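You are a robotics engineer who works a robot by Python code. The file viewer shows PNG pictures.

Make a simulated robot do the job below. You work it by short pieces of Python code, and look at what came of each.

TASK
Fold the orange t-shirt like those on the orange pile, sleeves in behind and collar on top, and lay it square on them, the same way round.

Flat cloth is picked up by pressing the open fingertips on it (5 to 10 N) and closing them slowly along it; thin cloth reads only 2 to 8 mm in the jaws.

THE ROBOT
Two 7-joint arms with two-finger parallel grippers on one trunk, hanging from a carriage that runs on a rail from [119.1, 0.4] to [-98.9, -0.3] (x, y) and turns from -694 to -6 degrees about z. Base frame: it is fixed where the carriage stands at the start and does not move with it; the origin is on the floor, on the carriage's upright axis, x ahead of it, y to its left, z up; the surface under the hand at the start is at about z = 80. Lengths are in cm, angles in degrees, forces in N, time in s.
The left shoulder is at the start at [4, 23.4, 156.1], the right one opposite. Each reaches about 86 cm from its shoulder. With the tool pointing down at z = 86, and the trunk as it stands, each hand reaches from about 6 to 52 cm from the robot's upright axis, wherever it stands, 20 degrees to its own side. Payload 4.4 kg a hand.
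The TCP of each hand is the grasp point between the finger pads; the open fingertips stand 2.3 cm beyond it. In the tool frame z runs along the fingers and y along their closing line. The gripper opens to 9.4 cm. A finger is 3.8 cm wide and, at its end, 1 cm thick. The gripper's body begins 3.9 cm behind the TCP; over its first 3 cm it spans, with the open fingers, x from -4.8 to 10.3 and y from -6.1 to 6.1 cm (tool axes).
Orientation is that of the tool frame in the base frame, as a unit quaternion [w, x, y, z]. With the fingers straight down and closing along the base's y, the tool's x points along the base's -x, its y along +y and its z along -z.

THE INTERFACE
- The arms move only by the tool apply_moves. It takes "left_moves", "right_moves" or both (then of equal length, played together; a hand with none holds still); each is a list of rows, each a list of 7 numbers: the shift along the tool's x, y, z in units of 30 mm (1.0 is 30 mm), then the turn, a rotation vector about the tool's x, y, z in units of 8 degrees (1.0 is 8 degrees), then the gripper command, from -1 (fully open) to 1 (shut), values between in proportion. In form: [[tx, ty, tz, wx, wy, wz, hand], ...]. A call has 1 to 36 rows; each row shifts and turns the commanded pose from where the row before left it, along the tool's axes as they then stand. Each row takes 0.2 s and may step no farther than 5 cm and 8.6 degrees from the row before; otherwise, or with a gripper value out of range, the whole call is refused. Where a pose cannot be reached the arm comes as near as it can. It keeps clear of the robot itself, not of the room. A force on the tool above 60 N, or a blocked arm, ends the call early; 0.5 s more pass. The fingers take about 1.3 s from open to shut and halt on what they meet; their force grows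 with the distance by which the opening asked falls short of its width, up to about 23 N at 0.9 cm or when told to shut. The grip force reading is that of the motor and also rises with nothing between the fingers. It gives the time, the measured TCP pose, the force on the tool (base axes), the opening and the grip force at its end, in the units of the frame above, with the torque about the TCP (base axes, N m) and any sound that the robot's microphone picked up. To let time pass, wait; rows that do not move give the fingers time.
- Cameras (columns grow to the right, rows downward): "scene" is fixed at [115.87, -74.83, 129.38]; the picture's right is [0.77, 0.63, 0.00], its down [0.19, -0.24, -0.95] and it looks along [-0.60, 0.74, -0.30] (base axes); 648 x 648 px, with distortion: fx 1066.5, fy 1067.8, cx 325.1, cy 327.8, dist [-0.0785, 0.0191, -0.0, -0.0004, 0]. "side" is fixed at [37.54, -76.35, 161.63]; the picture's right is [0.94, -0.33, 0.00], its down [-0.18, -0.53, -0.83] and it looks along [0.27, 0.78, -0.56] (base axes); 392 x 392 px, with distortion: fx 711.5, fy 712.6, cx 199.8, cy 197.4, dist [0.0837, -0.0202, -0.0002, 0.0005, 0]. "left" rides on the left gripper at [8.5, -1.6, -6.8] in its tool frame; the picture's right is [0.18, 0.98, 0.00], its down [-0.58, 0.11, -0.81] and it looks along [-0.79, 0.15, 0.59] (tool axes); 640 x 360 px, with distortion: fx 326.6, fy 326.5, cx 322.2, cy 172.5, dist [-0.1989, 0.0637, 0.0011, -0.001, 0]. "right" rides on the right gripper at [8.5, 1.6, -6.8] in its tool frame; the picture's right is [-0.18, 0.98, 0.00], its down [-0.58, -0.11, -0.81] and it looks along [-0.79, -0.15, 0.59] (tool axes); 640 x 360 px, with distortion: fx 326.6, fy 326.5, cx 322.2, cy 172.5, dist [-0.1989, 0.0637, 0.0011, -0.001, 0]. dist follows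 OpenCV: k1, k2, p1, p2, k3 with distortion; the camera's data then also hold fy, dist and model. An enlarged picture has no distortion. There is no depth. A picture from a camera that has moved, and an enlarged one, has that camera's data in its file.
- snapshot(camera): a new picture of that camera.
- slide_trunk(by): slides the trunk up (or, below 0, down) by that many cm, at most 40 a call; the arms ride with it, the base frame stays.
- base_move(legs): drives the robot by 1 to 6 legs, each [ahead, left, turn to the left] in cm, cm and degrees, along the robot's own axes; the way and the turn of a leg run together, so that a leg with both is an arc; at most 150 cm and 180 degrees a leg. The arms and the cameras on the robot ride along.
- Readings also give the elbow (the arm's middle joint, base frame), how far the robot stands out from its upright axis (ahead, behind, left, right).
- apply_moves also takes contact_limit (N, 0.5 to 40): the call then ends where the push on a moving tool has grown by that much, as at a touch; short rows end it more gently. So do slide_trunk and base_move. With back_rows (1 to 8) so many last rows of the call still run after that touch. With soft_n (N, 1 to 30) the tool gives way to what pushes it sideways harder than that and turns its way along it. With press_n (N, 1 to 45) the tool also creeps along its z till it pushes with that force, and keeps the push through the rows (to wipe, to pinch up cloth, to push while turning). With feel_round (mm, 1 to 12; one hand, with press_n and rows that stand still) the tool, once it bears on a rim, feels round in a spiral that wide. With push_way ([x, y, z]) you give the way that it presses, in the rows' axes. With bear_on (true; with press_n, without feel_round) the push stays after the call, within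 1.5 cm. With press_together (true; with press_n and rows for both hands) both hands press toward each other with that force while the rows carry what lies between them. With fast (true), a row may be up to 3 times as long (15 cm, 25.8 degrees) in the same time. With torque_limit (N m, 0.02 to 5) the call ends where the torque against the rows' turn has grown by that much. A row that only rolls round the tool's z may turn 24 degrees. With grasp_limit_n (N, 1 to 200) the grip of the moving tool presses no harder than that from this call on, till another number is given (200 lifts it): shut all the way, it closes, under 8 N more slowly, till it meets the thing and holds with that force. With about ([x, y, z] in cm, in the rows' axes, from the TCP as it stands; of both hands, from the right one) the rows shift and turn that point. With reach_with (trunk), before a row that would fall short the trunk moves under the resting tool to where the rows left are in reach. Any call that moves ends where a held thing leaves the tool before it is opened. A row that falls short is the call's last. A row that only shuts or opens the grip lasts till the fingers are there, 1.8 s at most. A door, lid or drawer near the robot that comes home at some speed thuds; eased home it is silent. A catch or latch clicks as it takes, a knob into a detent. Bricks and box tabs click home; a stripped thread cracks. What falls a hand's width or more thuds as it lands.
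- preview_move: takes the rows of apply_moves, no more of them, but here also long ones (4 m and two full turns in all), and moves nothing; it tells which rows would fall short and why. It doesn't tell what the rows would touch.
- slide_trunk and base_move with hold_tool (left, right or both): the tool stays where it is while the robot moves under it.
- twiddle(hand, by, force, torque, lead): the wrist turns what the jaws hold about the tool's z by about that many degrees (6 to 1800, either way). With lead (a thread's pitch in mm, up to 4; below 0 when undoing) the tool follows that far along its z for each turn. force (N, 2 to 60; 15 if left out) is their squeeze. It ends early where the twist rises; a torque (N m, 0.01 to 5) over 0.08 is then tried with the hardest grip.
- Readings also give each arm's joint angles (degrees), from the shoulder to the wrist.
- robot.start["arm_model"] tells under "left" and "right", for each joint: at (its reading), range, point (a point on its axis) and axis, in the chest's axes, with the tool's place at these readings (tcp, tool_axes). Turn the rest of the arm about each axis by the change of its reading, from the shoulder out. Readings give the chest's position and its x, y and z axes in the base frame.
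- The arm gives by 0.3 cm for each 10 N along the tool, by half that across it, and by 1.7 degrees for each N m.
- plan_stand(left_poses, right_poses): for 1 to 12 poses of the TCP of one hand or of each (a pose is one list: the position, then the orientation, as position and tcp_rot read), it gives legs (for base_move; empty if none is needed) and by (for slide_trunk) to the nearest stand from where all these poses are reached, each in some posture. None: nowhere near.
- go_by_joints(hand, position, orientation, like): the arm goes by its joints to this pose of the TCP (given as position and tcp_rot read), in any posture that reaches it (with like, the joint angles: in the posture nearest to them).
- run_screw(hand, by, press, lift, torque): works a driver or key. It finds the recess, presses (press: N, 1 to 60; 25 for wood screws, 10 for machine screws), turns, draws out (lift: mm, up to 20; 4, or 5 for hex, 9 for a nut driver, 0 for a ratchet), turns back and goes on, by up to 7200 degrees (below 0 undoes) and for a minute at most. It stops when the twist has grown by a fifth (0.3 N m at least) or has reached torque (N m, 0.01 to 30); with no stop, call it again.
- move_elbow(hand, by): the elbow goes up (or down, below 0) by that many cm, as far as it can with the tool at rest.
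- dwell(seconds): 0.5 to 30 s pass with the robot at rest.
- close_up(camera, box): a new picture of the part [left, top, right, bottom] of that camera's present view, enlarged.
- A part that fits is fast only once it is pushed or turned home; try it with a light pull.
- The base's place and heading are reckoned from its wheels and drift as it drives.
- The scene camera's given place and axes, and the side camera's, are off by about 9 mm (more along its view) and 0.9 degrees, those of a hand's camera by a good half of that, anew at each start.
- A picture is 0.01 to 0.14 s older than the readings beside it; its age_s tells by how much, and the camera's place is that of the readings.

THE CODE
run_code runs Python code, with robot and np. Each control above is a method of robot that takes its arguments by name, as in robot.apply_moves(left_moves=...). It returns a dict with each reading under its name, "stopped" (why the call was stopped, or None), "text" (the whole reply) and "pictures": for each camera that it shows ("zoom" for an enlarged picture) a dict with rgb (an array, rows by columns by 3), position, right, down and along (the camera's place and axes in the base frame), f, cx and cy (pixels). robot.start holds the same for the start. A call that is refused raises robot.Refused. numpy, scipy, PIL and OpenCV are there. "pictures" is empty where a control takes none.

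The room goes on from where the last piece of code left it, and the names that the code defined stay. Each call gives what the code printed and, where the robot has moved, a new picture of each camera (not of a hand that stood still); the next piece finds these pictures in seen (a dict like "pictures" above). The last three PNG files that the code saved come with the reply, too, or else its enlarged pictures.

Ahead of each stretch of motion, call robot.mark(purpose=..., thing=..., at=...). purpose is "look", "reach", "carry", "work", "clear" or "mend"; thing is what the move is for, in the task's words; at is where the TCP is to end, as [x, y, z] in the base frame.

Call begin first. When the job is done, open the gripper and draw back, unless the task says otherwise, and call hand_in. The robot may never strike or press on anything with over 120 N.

Request:
begin()

```text
The code runs in /workdir/runs/start0.
clock: 0.0
left_position: [47.92, 33.6, 110.31]
left_tcp_rot: [0.0, 0.0, 1.0, 0.0]
left_ft_force: [0.0, 0.0, 0.0]
left_wrist_torque: [0.0, 0.0, 0.0]
left_grip_width: 9.4
left_grip_force: 0.2
left_joint angles: [14.3, 22.2, -8.9, 90.3, 24.1, -101.1, 8.5]
left_elbow: [15.6, 37.2, 123.1]
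right_position: [47.49, -16.29, 110.47]
right_tcp_rot: [0.0, 0.0, 1.0, 0.0]
right_ft_force: [0.0, 0.0, 0.0]
right_wrist_torque: [0.0, 0.0, 0.0]
right_grip_width: 9.4
right_grip_force: 0.1
right_joint angles: [34.6, 29.5, -57.8, 92.7, 44.1, -89.6, 49.4]
right_elbow: [24.6, -39.6, 129.1]
trunk travel left (down, up): [-69.8, 7.2]
robot x, y, heading: [0.27, -0.04, -0.1]
stands out: [53.0, 9.0, 44.0, 48.0]
chest position: [0.0, 0.0, 156.08]
chest axes: [[1.0, 0.0, 0.0], [0.0, 1.0, 0.0], [0.0, 0.0, 1.0]]
at 0 s; pictures: scene, right, left, side
```

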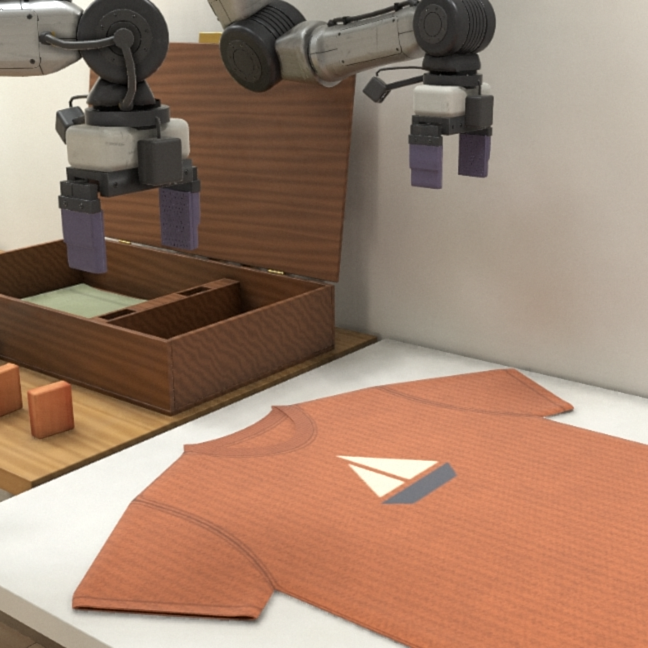

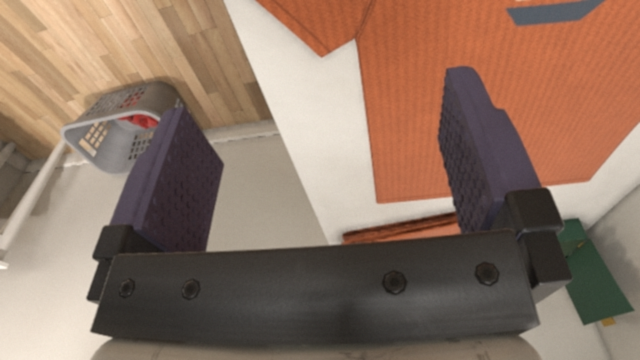

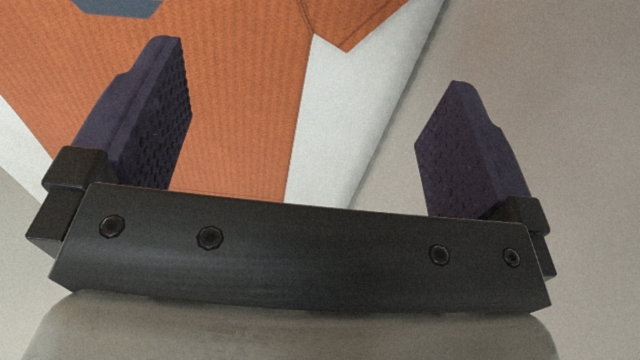

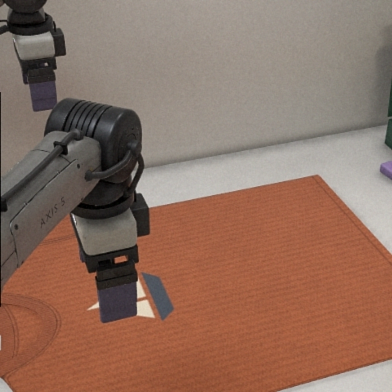

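```python
import numpy as np, cv2
from PIL import Image
print(robot.start.keys())
P=robot.start['pictures']
for k,v in P.items():
    print(k,{a:(b if a!='rgb' else b.shape) for a,b in v.items()})
print(robot.start['arm_model'])
def ray(p,u,v):
    K=np.array([[p['f'],0,p['cx']],[0,p.get('fy',p['f']),p['cy']],[0,0,1.]])
    d=np.array(p.get('dist',[0,0,0,0,0]),float) if p.get('dist') is not None else np.zeros(5)
    xy=cv2.undistortPointsIter(np.array([[[u,v]]],float),K,d,None,None,(3,100,1e-9))[0,0]
    r=xy[0]*np.array(p['right'])+xy[1]*np.array(p['down'])+np.array(p['along'])
    return np.array(p['position'],float),r/np.linalg.norm(r)
def hit(p,u,v,z=80):
    o,r=ray(p,u,v); return o+r*(z-o[2])/r[2]
def proj(p,X):
    X=np.atleast_2d(np.array(X,float))-np.array(p['position'])
    R=np.array([p['right'],p['down'],p['along']]); c=X@R.T
    K=np.array([[p['f'],0,p['cx']],[0,p.get('fy',p['f']),p['cy']],[0,0,1.]])
    d=np.array(p.get('dist',[0,0,0,0,0]),float) if p.get('dist') is not None else np.zeros(5)
    return cv2.projectPoints(c,np.zeros(3),np.zeros(3),K,d)[0][:,0]
np.set_printoptions(precision=2,suppress=True)
for n,pts in dict(scene=[(73,607),(258,618),(275,591),(135,498),(185,446),(273,406),(385,384),(513,369),(574,409),(545,417),(0,587),(384,339),(0,503),(648,398)],side=[(317,175),(392,262),(392,362),(250,391)],right=[(322,56),(356,38),(377,203),(590,181),(343,234),(345,244),(455,213),(326,240),(230,0)],left=[(314,33),(346,53),(284,203)]).items():
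    for q in pts: print(n,q,hit(P[n],*q))
for k in ['right','left']:
    Image.fromarray(P[k]['rgb']).resize((1280,720),Image.LANCZOS).save(k+'.png')
```

```text
dict_keys(['stopped', 'text', 'clock', 'left_position', 'left_tcp_rot', 'left_ft_force', 'left_wrist_torque', 'left_grip_width', 'left_grip_force', 'left_joint angles', 'left_elbow', 'right_position', 'right_tcp_rot', 'right_ft_force', 'right_wrist_torque', 'right_grip_width', 'right_grip_force', 'right_joint angles', 'right_elbow', 'trunk travel left (down, up)', 'robot x, y, heading', 'stands out', 'chest position', 'chest axes', 'pictures', 'arm_model'])
scene {'position': array([115.87, -74.83, 129.38]), 'right': array([0.7732, 0.6342, 0.    ]), 'down': array([ 0.193 , -0.2353, -0.9526]), 'along': array([-0.6041,  0.7365, -0.3043]), 'f': 1066.5, 'cx': 325.1, 'cy': 327.8, 'fy': 1067.8, 'dist': array([-0.0785,  0.0191, -0.    , -0.0004,  0.    ]), 'model': 'radial', 'age_s': 0.039, 'rgb': (648, 648, 3)}
right {'position': array([ 39.03, -14.57, 117.16]), 'right': array([1.838e-01, 9.829e-01, 8.000e-04]), 'down': array([ 0.5812, -0.1093,  0.8065]), 'along': array([ 0.7927, -0.1478, -0.5913]), 'f': 326.6, 'cx': 322.2, 'cy': 172.5, 'fy': 326.5, 'dist': array([-0.1989,  0.0637,  0.0011, -0.001 ,  0.    ]), 'model': 'radial', 'age_s': 0.022, 'rgb': (360, 640, 3)}
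left {'position': array([ 39.32,  32.11, 117.23]), 'right': array([-0.1844,  0.9829,  0.0012]), 'down': array([0.5816, 0.1082, 0.8063]), 'along': array([ 0.7923,  0.1494, -0.5915]), 'f': 326.6, 'cx': 322.2, 'cy': 172.5, 'fy': 326.5, 'dist': array([-0.1989,  0.0637,  0.0011, -0.001 ,  0.    ]), 'model': 'radial', 'age_s': 0.029, 'rgb': (360, 640, 3)}
side {'position': array([ 37.54, -76.35, 161.63]), 'right': array([ 0.9448, -0.3276,  0.    ]), 'down': array([-0.1844, -0.532 , -0.8264]), 'along': array([ 0.2707,  0.7808, -0.5631]), 'f': 711.5, 'cx': 199.8, 'cy': 197.4, 'fy': 712.6, 'dist': array([ 0.0837, -0.0202, -0.0002,  0.0005,  0.    ]), 'model': 'radial', 'age_s': 0.037, 'rgb': (392, 392, 3)}
{'left': {'at': [14.3, 22.23, -8.92, 90.29, 24.08, -101.06, 8.53], 'range': [[-66.0, 170.0], [-23.0, 147.0], [-147.0, 147.0], [2.0, 144.0], [-164.0, 164.0], [-115.0, 115.0], [-172.0, 172.0]], 'point': [[4.0, 16.14, 0.0], [4.0, 23.43, 0.0], [6.57, 27.68, -10.08], [15.6, 37.15, -33.01], [26.44, 36.82, -33.81], [47.92, 33.6, -29.57], [47.92, 33.6, -35.07]], 'axis': [[0.0, -1.0, 0.0], [0.969, 0.0, 0.247], [-0.2286, -0.3783, 0.897], [-0.0579, -0.9145, -0.4004], [-0.9706, 0.1454, -0.1916], [-0.1482, -0.989, 0.0], [0.0002, 0.0, 1.0]], 'slides': [False, False, False, False, False, False, False], 'tcp': [47.92, 33.6, -45.77], 'tool_axes': [[-1.0, -0.0001, 0.0002], [-0.0001, 1.0, 0.0], [-0.0002, 0.0, -1.0]]}, 'right': {'at': [34.64, 29.47, -57.82, 92.65, 44.11, -89.62, 49.36], 'range': [[-66.0, 170.0], [-23.0, 147.0], [-147.0, 147.0], [2.0, 144.0], [-164.0, 164.0], [-115.0, 115.0], [-172.0, 172.0]], 'point': [[4.0, -16.14, 0.0], [4.0, -23.44, 0.0], [9.56, -28.96, -8.05], [24.64, -39.55, -26.95], [33.07, -33.08, -29.26], [47.48, -16.28, -29.41], [47.48, -16.28, -34.91]], 'axis': [[0.0, -1.0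, 0.0], [-0.8228, 0.0, -0.5684], [0.4948, -0.4919, -0.7164], [0.5475, -0.4637, 0.6966], [0.6512, 0.7589, -0.0066], [0.7589, -0.6512, 0.0007], [0.0005, -0.0005, -1.0]], 'slides': [False, False, False, False, False, False, False], 'tcp': [47.49, -16.29, -45.61], 'tool_axes': [[-1.0, -0.0002, -0.0005], [-0.0002, 1.0, -0.0005], [0.0005, -0.0005, -1.0]]}}
scene (73, 607) [ 50.33 -28.35  80.  ]
scene (258, 618) [ 63.39 -19.57  80.  ]
scene (275, 591) [ 61.69 -15.58  80.  ]
scene (135, 498) [ 38.95 -11.56  80.  ]
scene (185, 446) [33.43  0.68 80.  ]
scene (273, 406) [33.01 16.02 80.  ]
scene (385, 384) [39.18 31.01 80.  ]
scene (513, 369) [49.28 46.67 80.  ]
scene (574, 409) [62.44 38.74 80.  ]
scene (545, 417) [60.88 34.17 80.  ]
scene (0, 587) [ 42.92 -30.5   80.  ]
scene (384, 339) [27.99 46.   80.  ]
scene (0, 503) [ 29.3  -21.13  80.  ]
scene (648, 398) [68.11 48.07 80.  ]
side (317, 175) [103.14  36.65  80.  ]
side (392, 262) [102.53   6.24  80.  ]
side (392, 362) [ 89.76 -14.31  80.  ]
side (250, 391) [ 67.35 -12.58  80.  ]
right (322, 56) [ 63.31 -19.1   80.  ]
right (356, 38) [ 61.39 -14.38  80.  ]
right (377, 203) [102.38 -13.98  80.  ]
right (590, 181) [103.38  36.15  80.  ]
right (343, 234) [116.6  -23.51  80.  ]
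right (345, 244) [123.12 -23.8   80.  ]
right (455, 213) [111.1    4.75  80.  ]
right (326, 240) [119.45 -28.53  80.  ]
right (230, 0) [ 53.36 -28.15  80.  ]
left (314, 33) [60.44 35.08 80.  ]
left (346, 53) [62.57 39.7  80.  ]
left (284, 203) [101.98  35.29  80.  ]
at 0 s; pictures: right.png, left.png
```

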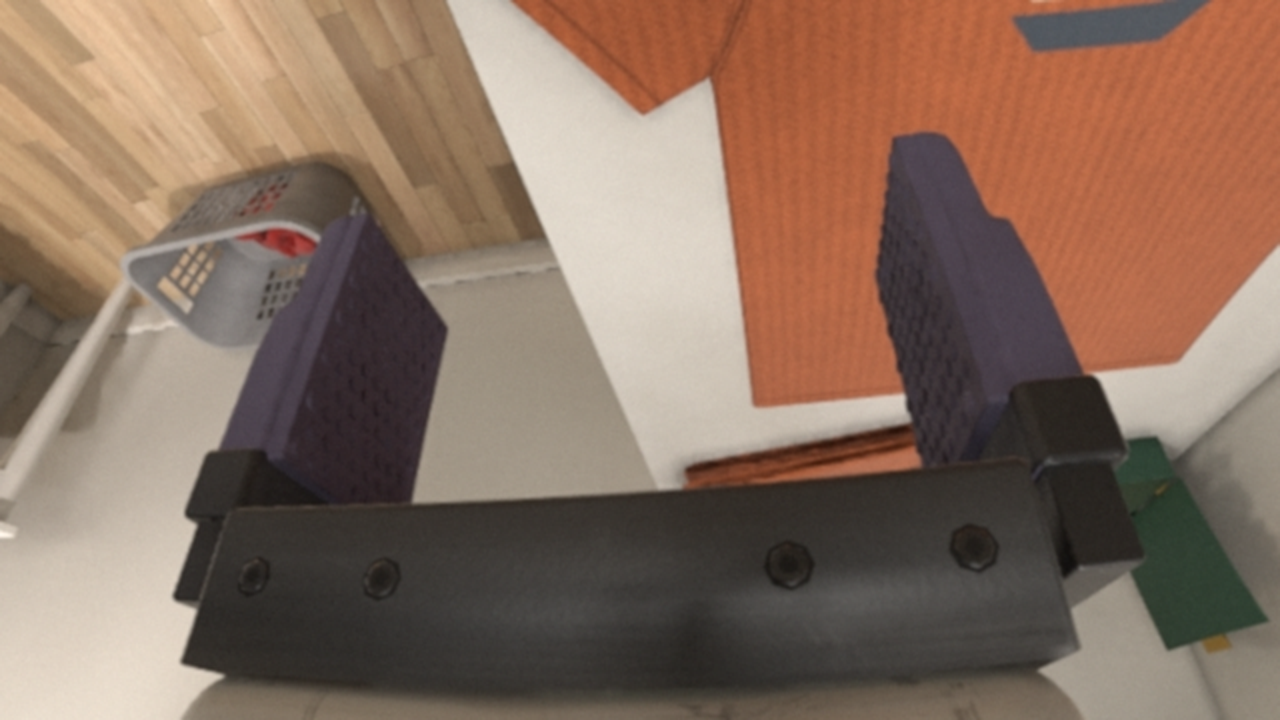

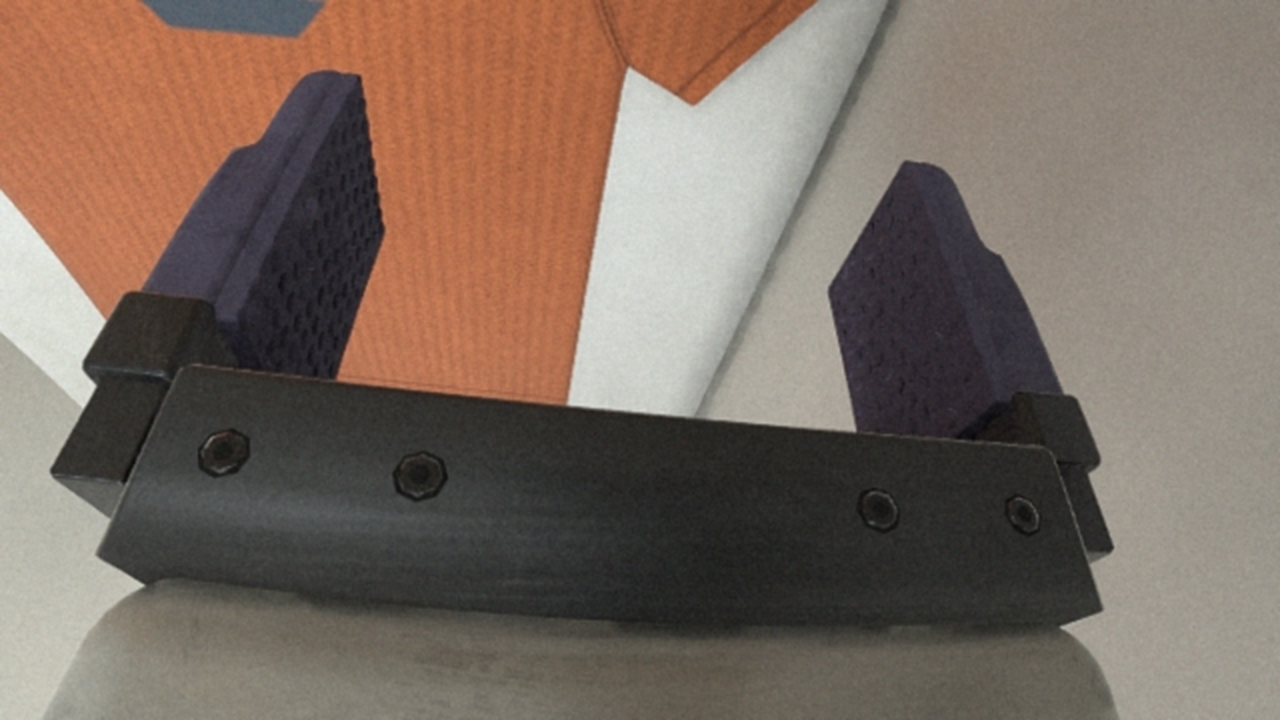

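```python
import time
a=robot.close_up(camera='scene',box=[160,370,360,520])['pictures']['zoom']
b=robot.close_up(camera='scene',box=[50,480,310,648])['pictures']['zoom']
c=robot.close_up(camera='right',box=[320,170,480,260])['pictures']['zoom']
for n,z in zip('abc',(a,b,c)):
    print({k:(v if k!='rgb' else v.shape) for k,v in z.items()})
    Image.fromarray(z['rgb']).save(n+'.png')
```

```text
{'position': array([115.87, -74.83, 129.38]), 'right': array([0.77, 0.63, 0.  ]), 'down': array([ 0.19, -0.24, -0.95]), 'along': array([-0.6 ,  0.74, -0.3 ]), 'f': 3442.1, 'cx': 534.9, 'cy': -55.3, 'age_s': 0.039, 'rgb': (648, 648, 3)}
{'position': array([115.87, -74.83, 129.38]), 'right': array([0.77, 0.63, 0.  ]), 'down': array([ 0.19, -0.24, -0.95]), 'along': array([-0.6 ,  0.74, -0.3 ]), 'f': 2626.0, 'cx': 685.2, 'cy': -175.3, 'age_s': 0.039, 'rgb': (648, 648, 3)}
{'position': array([ 39.03, -14.57, 117.16]), 'right': array([0.18, 0.98, 0.  ]), 'down': array([ 0.58, -0.11,  0.81]), 'along': array([ 0.79, -0.15, -0.59]), 'f': 1221.3, 'cx': 9.3, 'cy': 10.0, 'age_s': 0.022, 'rgb': (358, 640, 3)}
at 0 s; pictures: a.png, b.png, c.png
```

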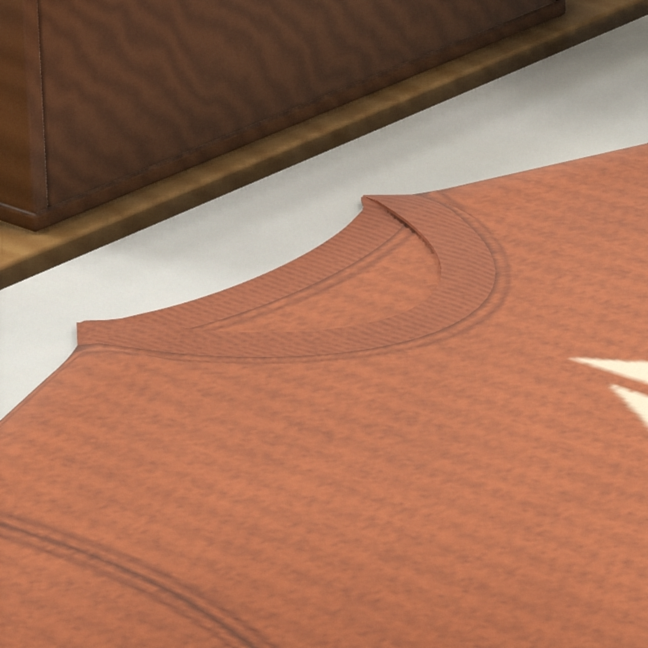

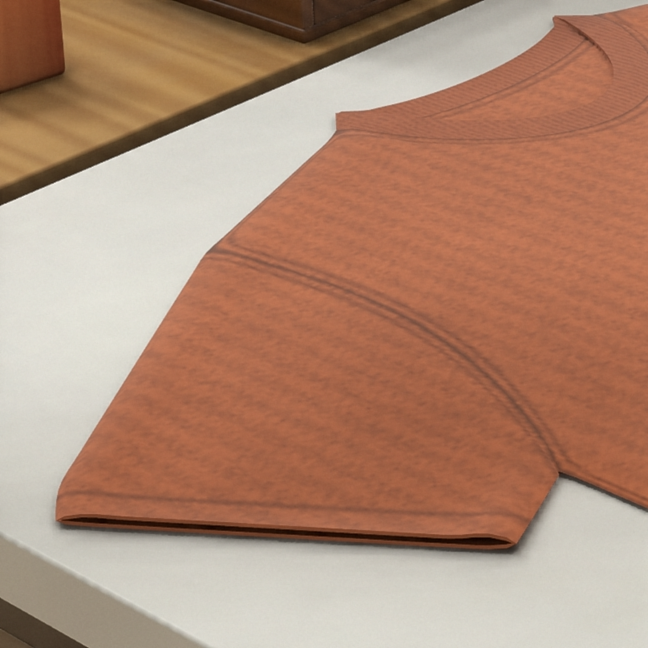

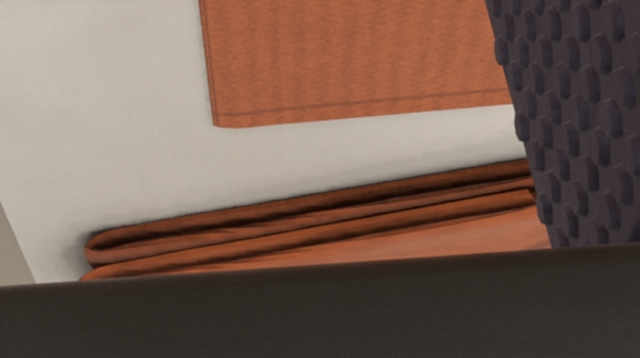

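```python
from scipy.spatial.transform import Rotation as Rot
def tri(obs):
    A=np.zeros((3,3));b=np.zeros(3)
    for p,u,v in obs:
        o,r=ray(p,u,v);M=np.eye(3)-np.outer(r,r);A+=M;b+=M@o
    X=np.linalg.solve(A,b)
    return X,[np.linalg.norm(np.cross(X-ray(p,u,v)[0],ray(p,u,v)[1])).round(2) for p,u,v in obs]
print('wall foot',hit(P['right'],207,138,0),hit(P['right'],275,131,0))
print('green base',hit(P['side'],386,148),hit(P['right'],578,219),'purple',hit(P['side'],381,172))
print('wall line',hit(P['side'],150,174),hit(P['side'],380,128),hit(P['left'],440,15),hit(P['left'],350,205))
for z in (100,105,110,115): print(z,hit(P['right'],632,311,z),hit(P['right'],584,323,z),hit(P['side'],389,66,z))
print('tri', tri([(P['scene'],258,618),(P['right'],322,56)]),tri([(P['scene'],275,591),(P['right'],356,38)]),tri([(P['scene'],574,409),(P['left'],346,53)]),tri([(P['side'],317,175),(P['right'],590,181)]))
q=[0,0,1,0]
for L,Rr in [([[36,23,82]+q,[36,-3,108]+q,[36,-3,82]+q,[36,23,108]+q],[[101,23,82]+q,[101,-3,108]+q,[101,-3,82]+q,[101,23,108]+q]),
             ([[101,23,82]+q,[101,-3,108]+q,[101,-3,82]+q,[101,23,108]+q],[[36,23,82]+q,[36,-3,108]+q,[36,-3,82]+q,[36,23,108]+q])]:
    r=robot.plan_stand(left_poses=L,right_poses=Rr); print(r['text'])
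```

```text
wall foot [153.37 -99.42  -0.  ] [155.65 -61.26   0.  ]
green base [122.86  41.74  80.  ] [123.78  42.9   80.  ] purple [116.52  33.25  80.  ]
wall line [69.62 48.72 80.  ] [126.47  50.34  80.  ] [54.65 49.65 80.  ] [100.14  49.9   80.  ]
100 [157.79  68.63 100.  ] [179.46  64.26 100.  ] [120.31  42.06 100.  ]
105 [123.19  44.39 105.  ] [138.54  41.29 105.  ] [113.6   32.46 105.  ]
110 [ 88.58  20.15 110.  ] [ 97.62  18.32 110.  ] [106.88  22.85 110.  ]
115 [ 53.98  -4.1  115.  ] [ 56.71  -4.65 115.  ] [100.17  13.24 115.  ]
tri (array([ 63.28, -19.24,  79.86]), [np.float64(0.16), np.float64(0.16)]) (array([ 61.34, -14.67,  79.62]), [np.float64(0.38), np.float64(0.38)]) (array([62.34, 39.53, 79.88]), [np.float64(0.3), np.float64(0.3)]) (array([102.58,  35.61,  80.58]), [np.float64(0.14), np.float64(0.14)])
legs: [[67.19, 0.21, 0.0], [0.0, 0.0, 15.0]]
by: -30.0
legs: [[59.69, 0.19, 0.0], [0.0, 0.0, -15.0]]
by: -30.0
at 0 s; pictures: scene, side
```

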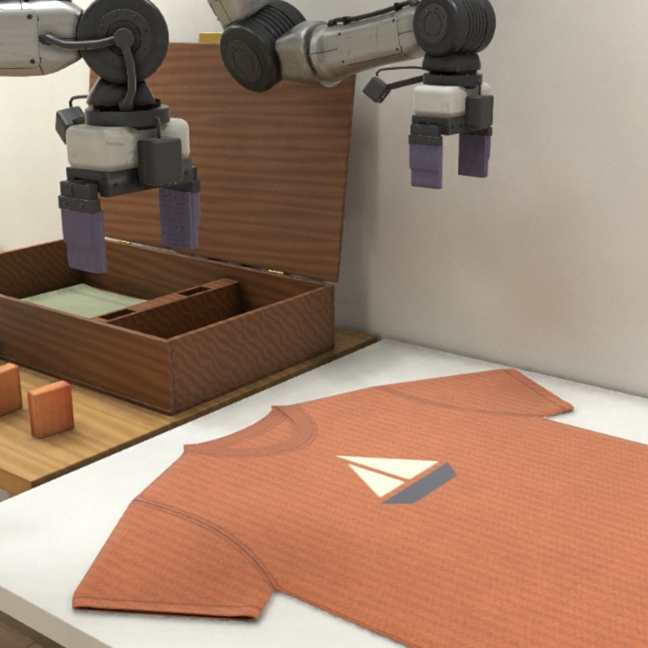

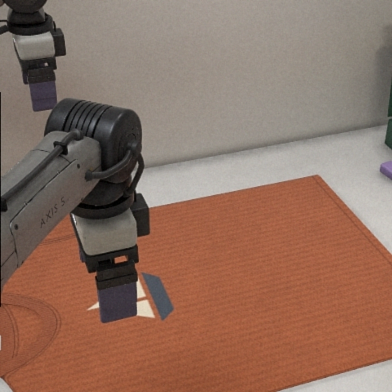

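```python
S=P['scene']
for q_ in [(334,350),(173,414),(0,362),(378,338),(35,484)]: print(q_,hit(S,*q_,80),hit(S,*q_,81))
def hity(p,u,v,y):
    o,r=ray(p,u,v); return o+r*(y-o[1])/r[1]
def hitx(p,u,v,x):
    o,r=ray(p,u,v); return o+r*(x-o[0])/r[0]
c=hit(S,334,350,80.5); print(c, hity(S,335,283,c[1]), hitx(S,355,76,c[0]), hitx(S,338,281,c[0]))
h=hity(S,335,283,c[1]); print('hinge',hit(S,110,240,h[2]))
print(proj(S,[15.6,37.2,123.1]))
z=robot.close_up(camera='scene',box=[150,0,400,200])['pictures']['zoom']
```

```text
(334, 350) [25.43 37.44 80.  ] [27.26 35.17 81.  ]
(173, 414) [25.36  6.34 80.  ] [27.2   4.69 81.  ]
(0, 362) [-7.23  3.91 80.  ] [-4.74  2.32 81.  ]
(378, 338) [27.02 45.82 80.  ] [28.82 43.37 81.  ]
(35, 484) [ 28.42 -16.18  80.  ] [ 30.19 -17.37  81.  ]
[26.34 36.31 80.5 ] [26.49 36.31 90.33] [ 26.34  40.66 118.17] [26.34 37.15 90.41]
hinge [-18.49  33.75  90.33]
[[277.69  36.93]]
at 0 s; pictures: 008_zoom.png
```

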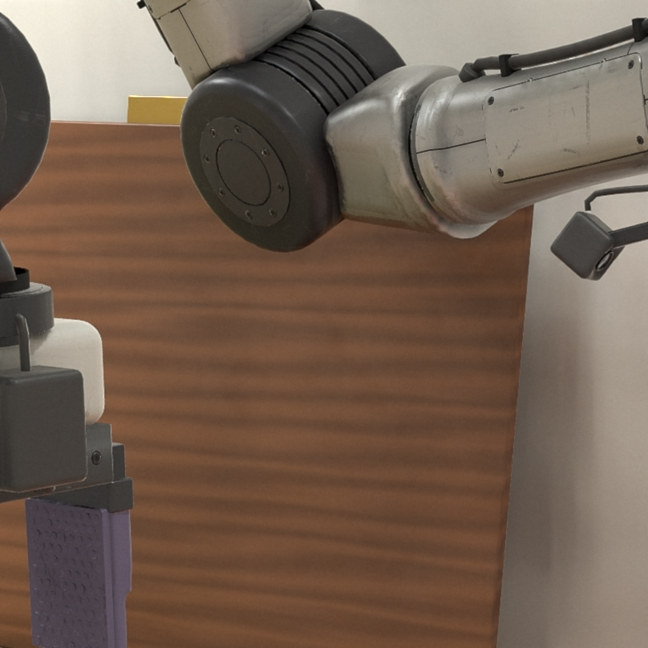

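```python
robot.mark(purpose='reach',thing='orange t-shirt',at=[93,-16.3,110.5])
r=robot.base_move(legs=[[46,0,0]])
print(r['text'])
V1={k:robot.snapshot(camera=k)['pictures'][k] for k in ['right','left']}
z=robot.close_up(camera='right',box=[200,0,520,240])['pictures']['zoom']; V1['z']=z
```

```text
clock: 3.1
left_position: [94.3, 33.72, 110.3]
left_tcp_rot: [0.0, 0.0, 1.0, 0.0]
left_ft_force: [-1.3, -1.2, -0.1]
left_wrist_torque: [0.21, -0.13, -0.14]
left_grip_width: 9.4
left_grip_force: 0.0
left_joint angles: [14.3, 22.2, -8.9, 90.3, 24.1, -101.1, 8.5]
left_elbow: [62.0, 37.3, 123.1]
right_position: [93.88, -16.17, 110.47]
right_tcp_rot: [0.0, 0.0, 1.0, 0.0]
right_ft_force: [-1.1, -1.2, 0.9]
right_wrist_torque: [0.08, -0.22, 0.09]
right_grip_width: 9.4
right_grip_force: 0.0
right_joint angles: [34.6, 29.5, -57.8, 92.7, 44.1, -89.6, 49.4]
right_elbow: [71.0, -39.4, 129.1]
trunk travel left (down, up): [-69.8, 7.2]
robot x, y, heading: [46.49, 0.34, 0.2]
stands out: [53.0, 9.0, 44.0, 48.0]
chest position: [46.39, 0.12, 156.08]
chest axes: [[1.0, 0.0002, 0.0], [-0.0002, 1.0, -0.0001], [0.0, 0.0001, 1.0]]
at 3 s; pictures: scene, right, left, side, 012_zoom.png
```

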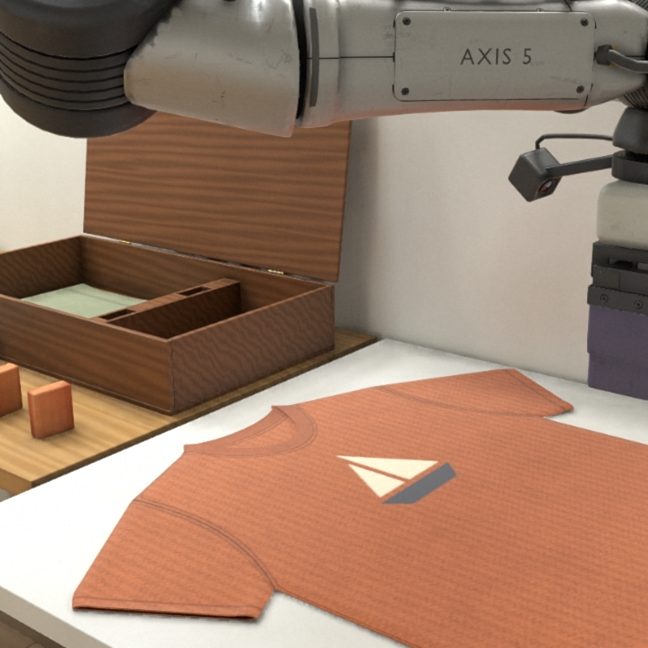

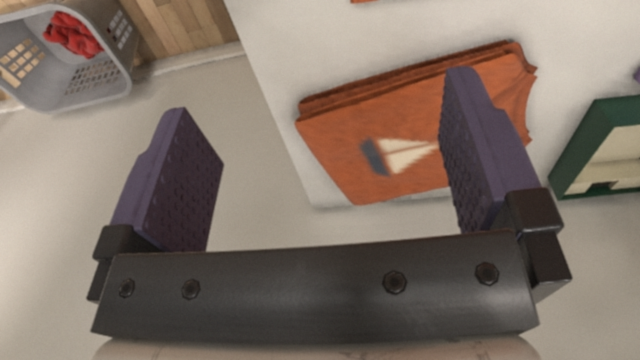

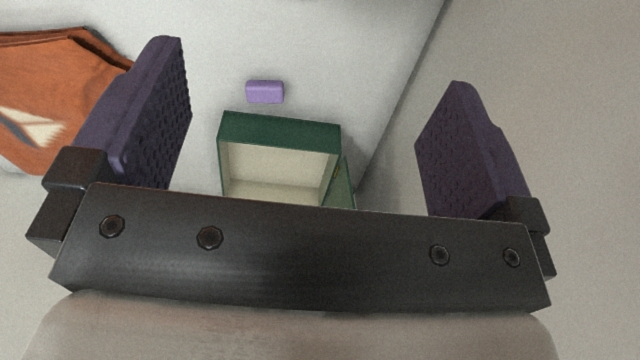

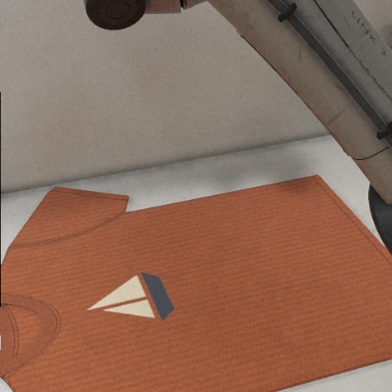

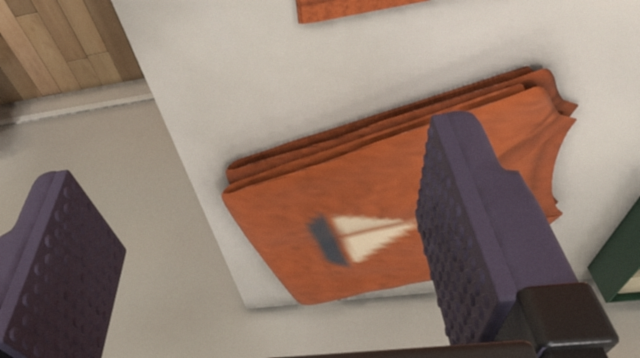

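```python
zr=robot.close_up(camera='right',box=[280,20,560,220])['pictures']['zoom']
zl=robot.close_up(camera='left',box=[0,10,180,190])['pictures']['zoom']
zr2=robot.close_up(camera='right',box=[440,25,560,160])['pictures']['zoom']
V1.update(zr=zr,zl=zl,zr2=zr2)
def up(p,name,s=2):
    im=Image.fromarray(p['rgb']); im.resize((im.width*s,im.height*s),Image.LANCZOS).save(name)
up(zr,'a.png');up(zl,'b.png');up(zr2,'c.png')
```

```text
at 3 s; pictures: a.png, b.png, c.png
```

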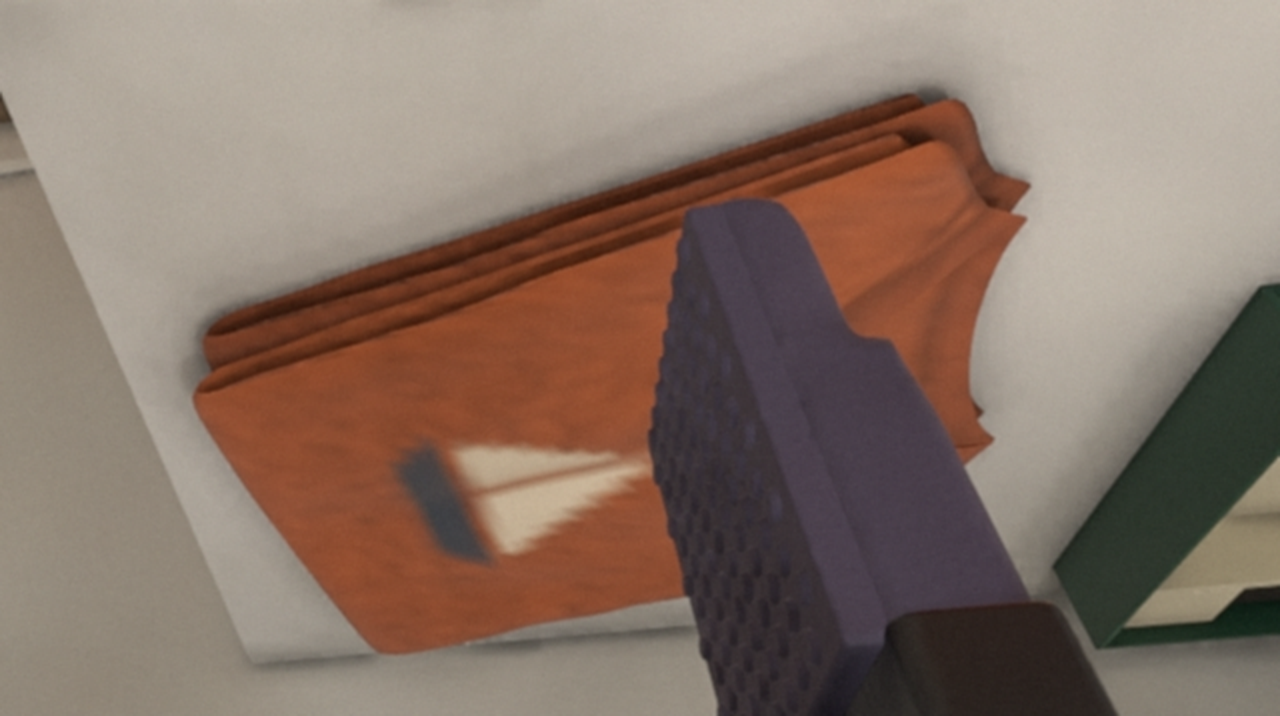

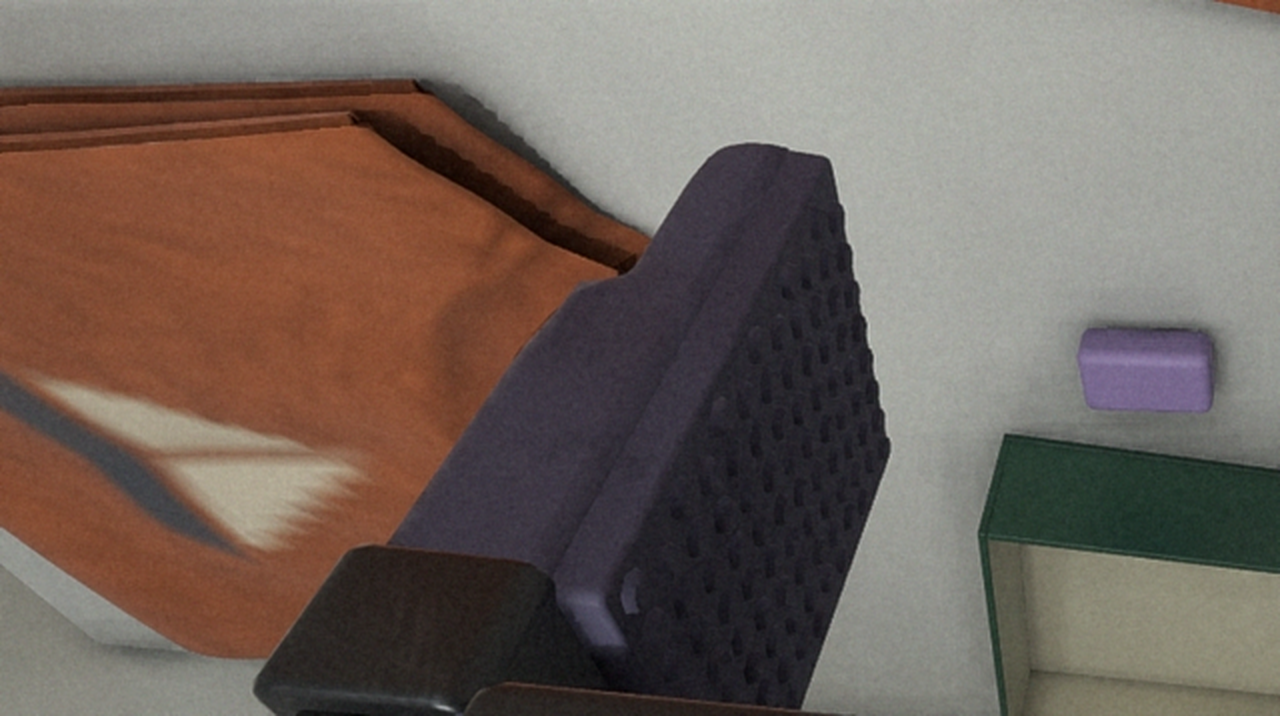

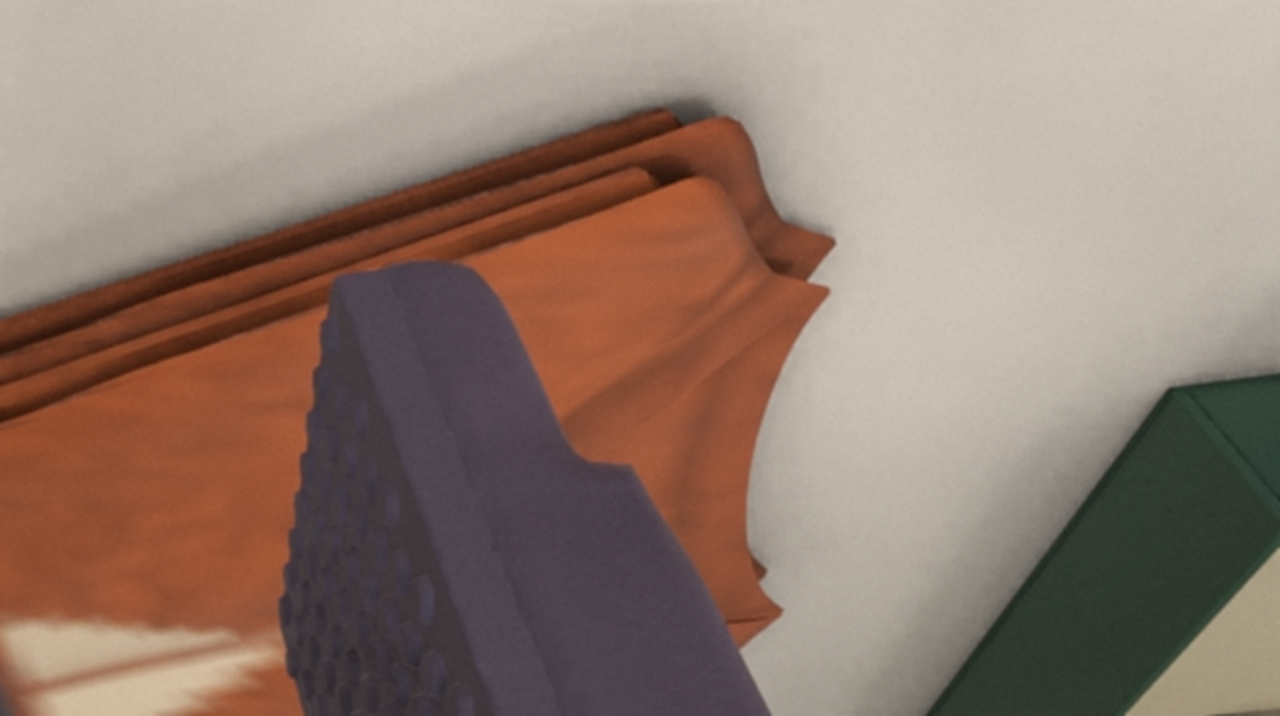

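```python
h=lambda p,u,v:(p,u/2,v/2)
print('sail tip',tri([h(zr,652,466),h(zl,372,470)]))
print('sail far',tri([h(zr,510,555),h(zl,265,550)]))
print('sail near',tri([h(zr,452,447),h(zl,28,378)]))
print('hull far',tri([h(zr,497,565),h(zl,250,560)]))
print('shoulder',tri([h(zr,938,142),h(zl,368,126)]))
print('hem top',tri([h(zr,897,134),h(zl,352,112)]))
print('hem bot',tri([h(zr,913,94),h(zl,416,80)]))
print('table corner',hit(zr,253/2,663/2),hit(zl,100/2,645/2))
def ortho(p,x0,x1,y0,y1,z,s=12,grid=5):
    # picture: x to the right, y up
    xs=np.arange(x0,x1,1/s); ys=np.arange(y1,y0,-1/s)
    X,Y=np.meshgrid(xs,ys); pts=np.c_[X.ravel(),Y.ravel(),np.full(X.size,z)]
    c=(pts-np.array(p['position']))@np.array([p['right'],p['down'],p['along']]).T
    x=c[:,0]/c[:,2];y=c[:,1]/c[:,2];r2=x*x+y*y
    d=p.get('dist'); d=np.zeros(5) if d is None else d
    k=1+d[0]*r2+d[1]*r2*r2
    u=(x*k+2*d[2]*x*y+d[3]*(r2+2*x*x))*p['f']+p['cx']; v=(y*k+d[2]*(r2+2*y*y)+2*d[3]*x*y)*p.get('fy',p['f'])+p['cy']
    u[c[:,2]<=0]=-1
    im=cv2.remap(p['rgb'],u.reshape(X.shape).astype('f4'),v.reshape(X.shape).astype('f4'),cv2.INTER_CUBIC)
    if grid:
        ov=im.copy()
        for gx in range(int(np.ceil(x0/grid))*grid,int(x1)+1,grid):
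            cv2.line(ov,(int((gx-x0)*s),0),(int((gx-x0)*s),im.shape[0]),(0,255,255),1)
        for gy in range(int(np.ceil(y0/grid))*grid,int(y1)+1,grid):
            cv2.line(ov,(0,int((y1-gy)*s)),(im.shape[1],int((y1-gy)*s)),(0,255,255),1)
        im=cv2.addWeighted(ov,.25,im,.75,0)
        for gx in range(int(np.ceil(x0/grid))*grid,int(x1)+1,grid): cv2.putText(im,str(gx),(int((gx-x0)*s)+2,12),0,.4,(0,0,255),1)
        for gy in range(int(np.ceil(y0/grid))*grid,int(y1)+1,grid): cv2.putText(im,str(gy),(2,int((y1-gy)*s)-2),0,.4,(0,0,255),1)
    return im
def sv(im,n): Image.fromarray(im).save(n)
sv(np.hstack([ortho(V1['right'],100,155,-35,25,84.5),ortho(V1['left'],100,155,-35,25,84.5)]),'a.png')
sv(ortho(P['scene'],25,110,-33,52,80.3,s=11),'b.png')
SD=seen['side']
sv(ortho(SD,25,110,-33,52,80.3,s=11),'c.png')
```

```text
sail tip (array([127.02,  -2.94,  82.92]), [np.float64(0.32), np.float64(0.32)])
sail far (array([133.15, -10.1 ,  83.26]), [np.float64(0.24), np.float64(0.24)])
sail near (array([123.15, -12.89,  83.49]), [np.float64(0.25), np.float64(0.25)])
hull far (array([133.67, -10.86,  83.52]), [np.float64(0.22), np.float64(0.22)])
shoulder (array([109.84,   5.15,  83.34]), [np.float64(0.44), np.float64(0.44)])
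hem top (array([110.02,   4.15,  82.37]), [np.float64(0.37), np.float64(0.37)])
hem bot (array([109.74,   5.28,  80.45]), [np.float64(0.39), np.float64(0.39)])
table corner [148.33 -28.09  80.  ] [148.11 -27.88  80.  ]
at 3 s; pictures: a.png, b.png, c.png
```

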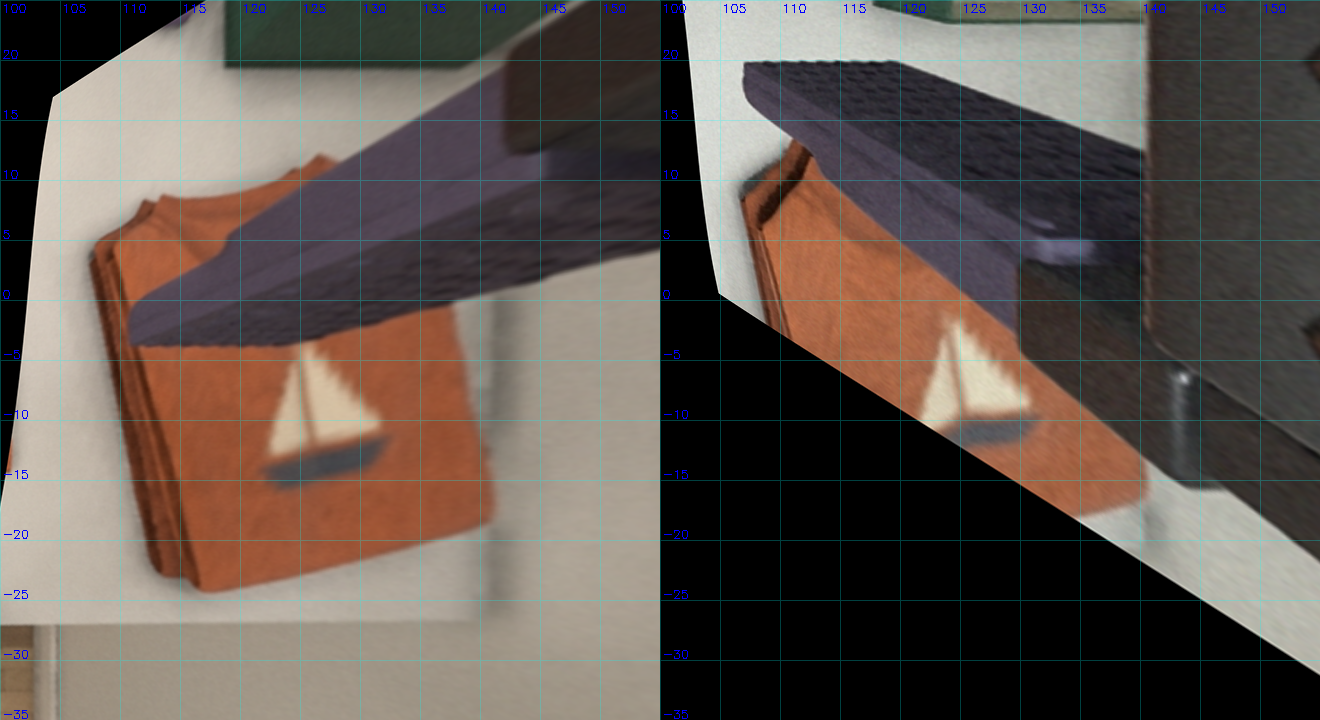

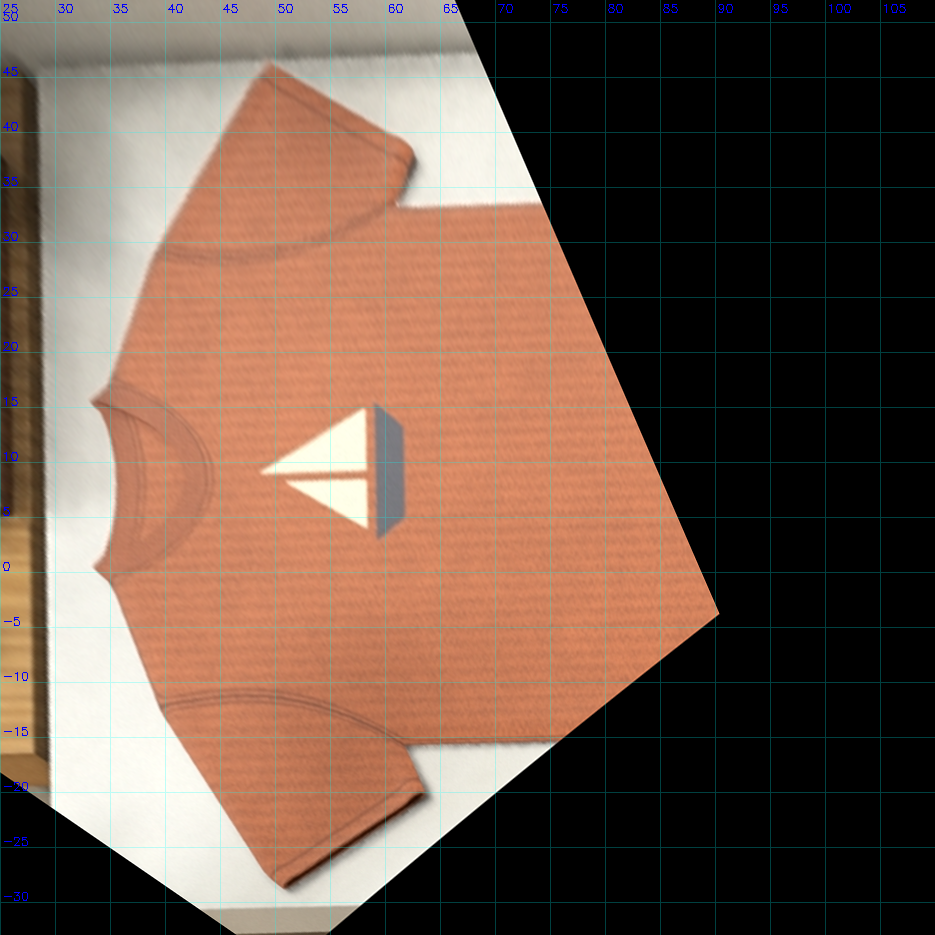

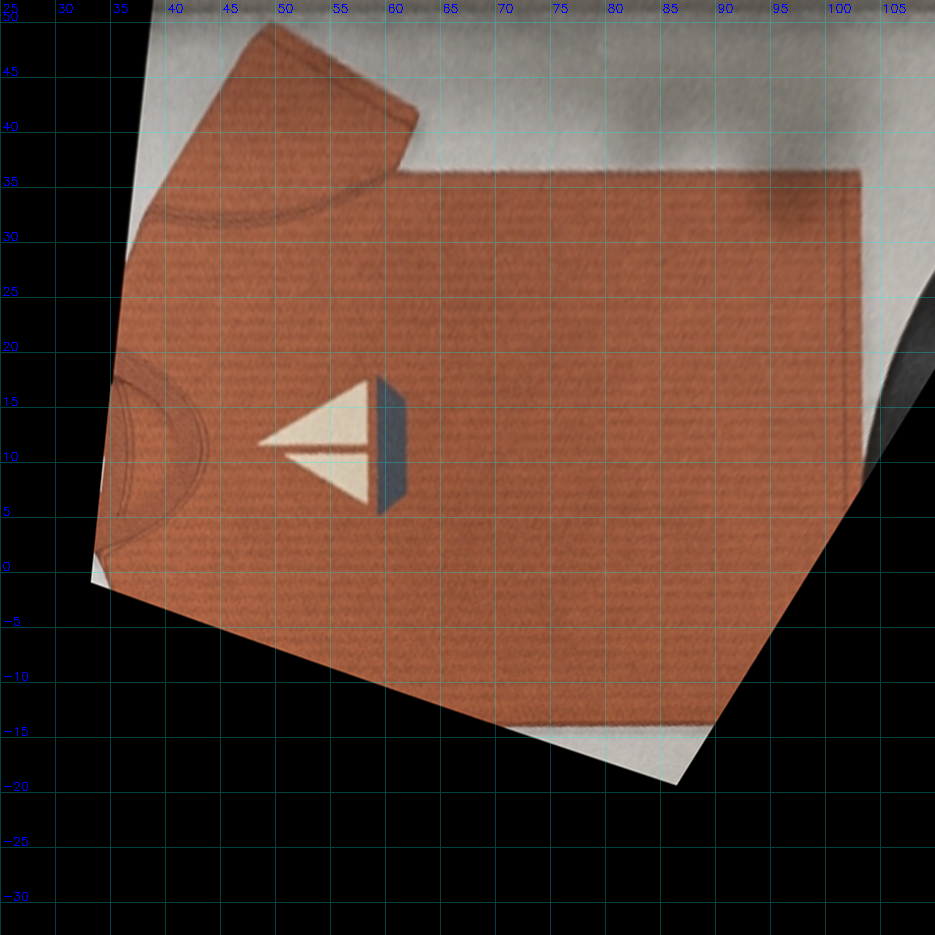

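```python
sv(ortho(P['right'],45,110,-33,52,80.3,s=11),'a.png')
sv(ortho(P['left'],45,110,-33,52,80.3,s=11),'b.png')
sv(np.hstack([ortho(V1['right'],95,155,-35,52,80.3,s=11),ortho(V1['left'],95,155,-35,52,80.3,s=11)]),'c.png')
```

```text
at 3 s; pictures: a.png, b.png, c.png
```

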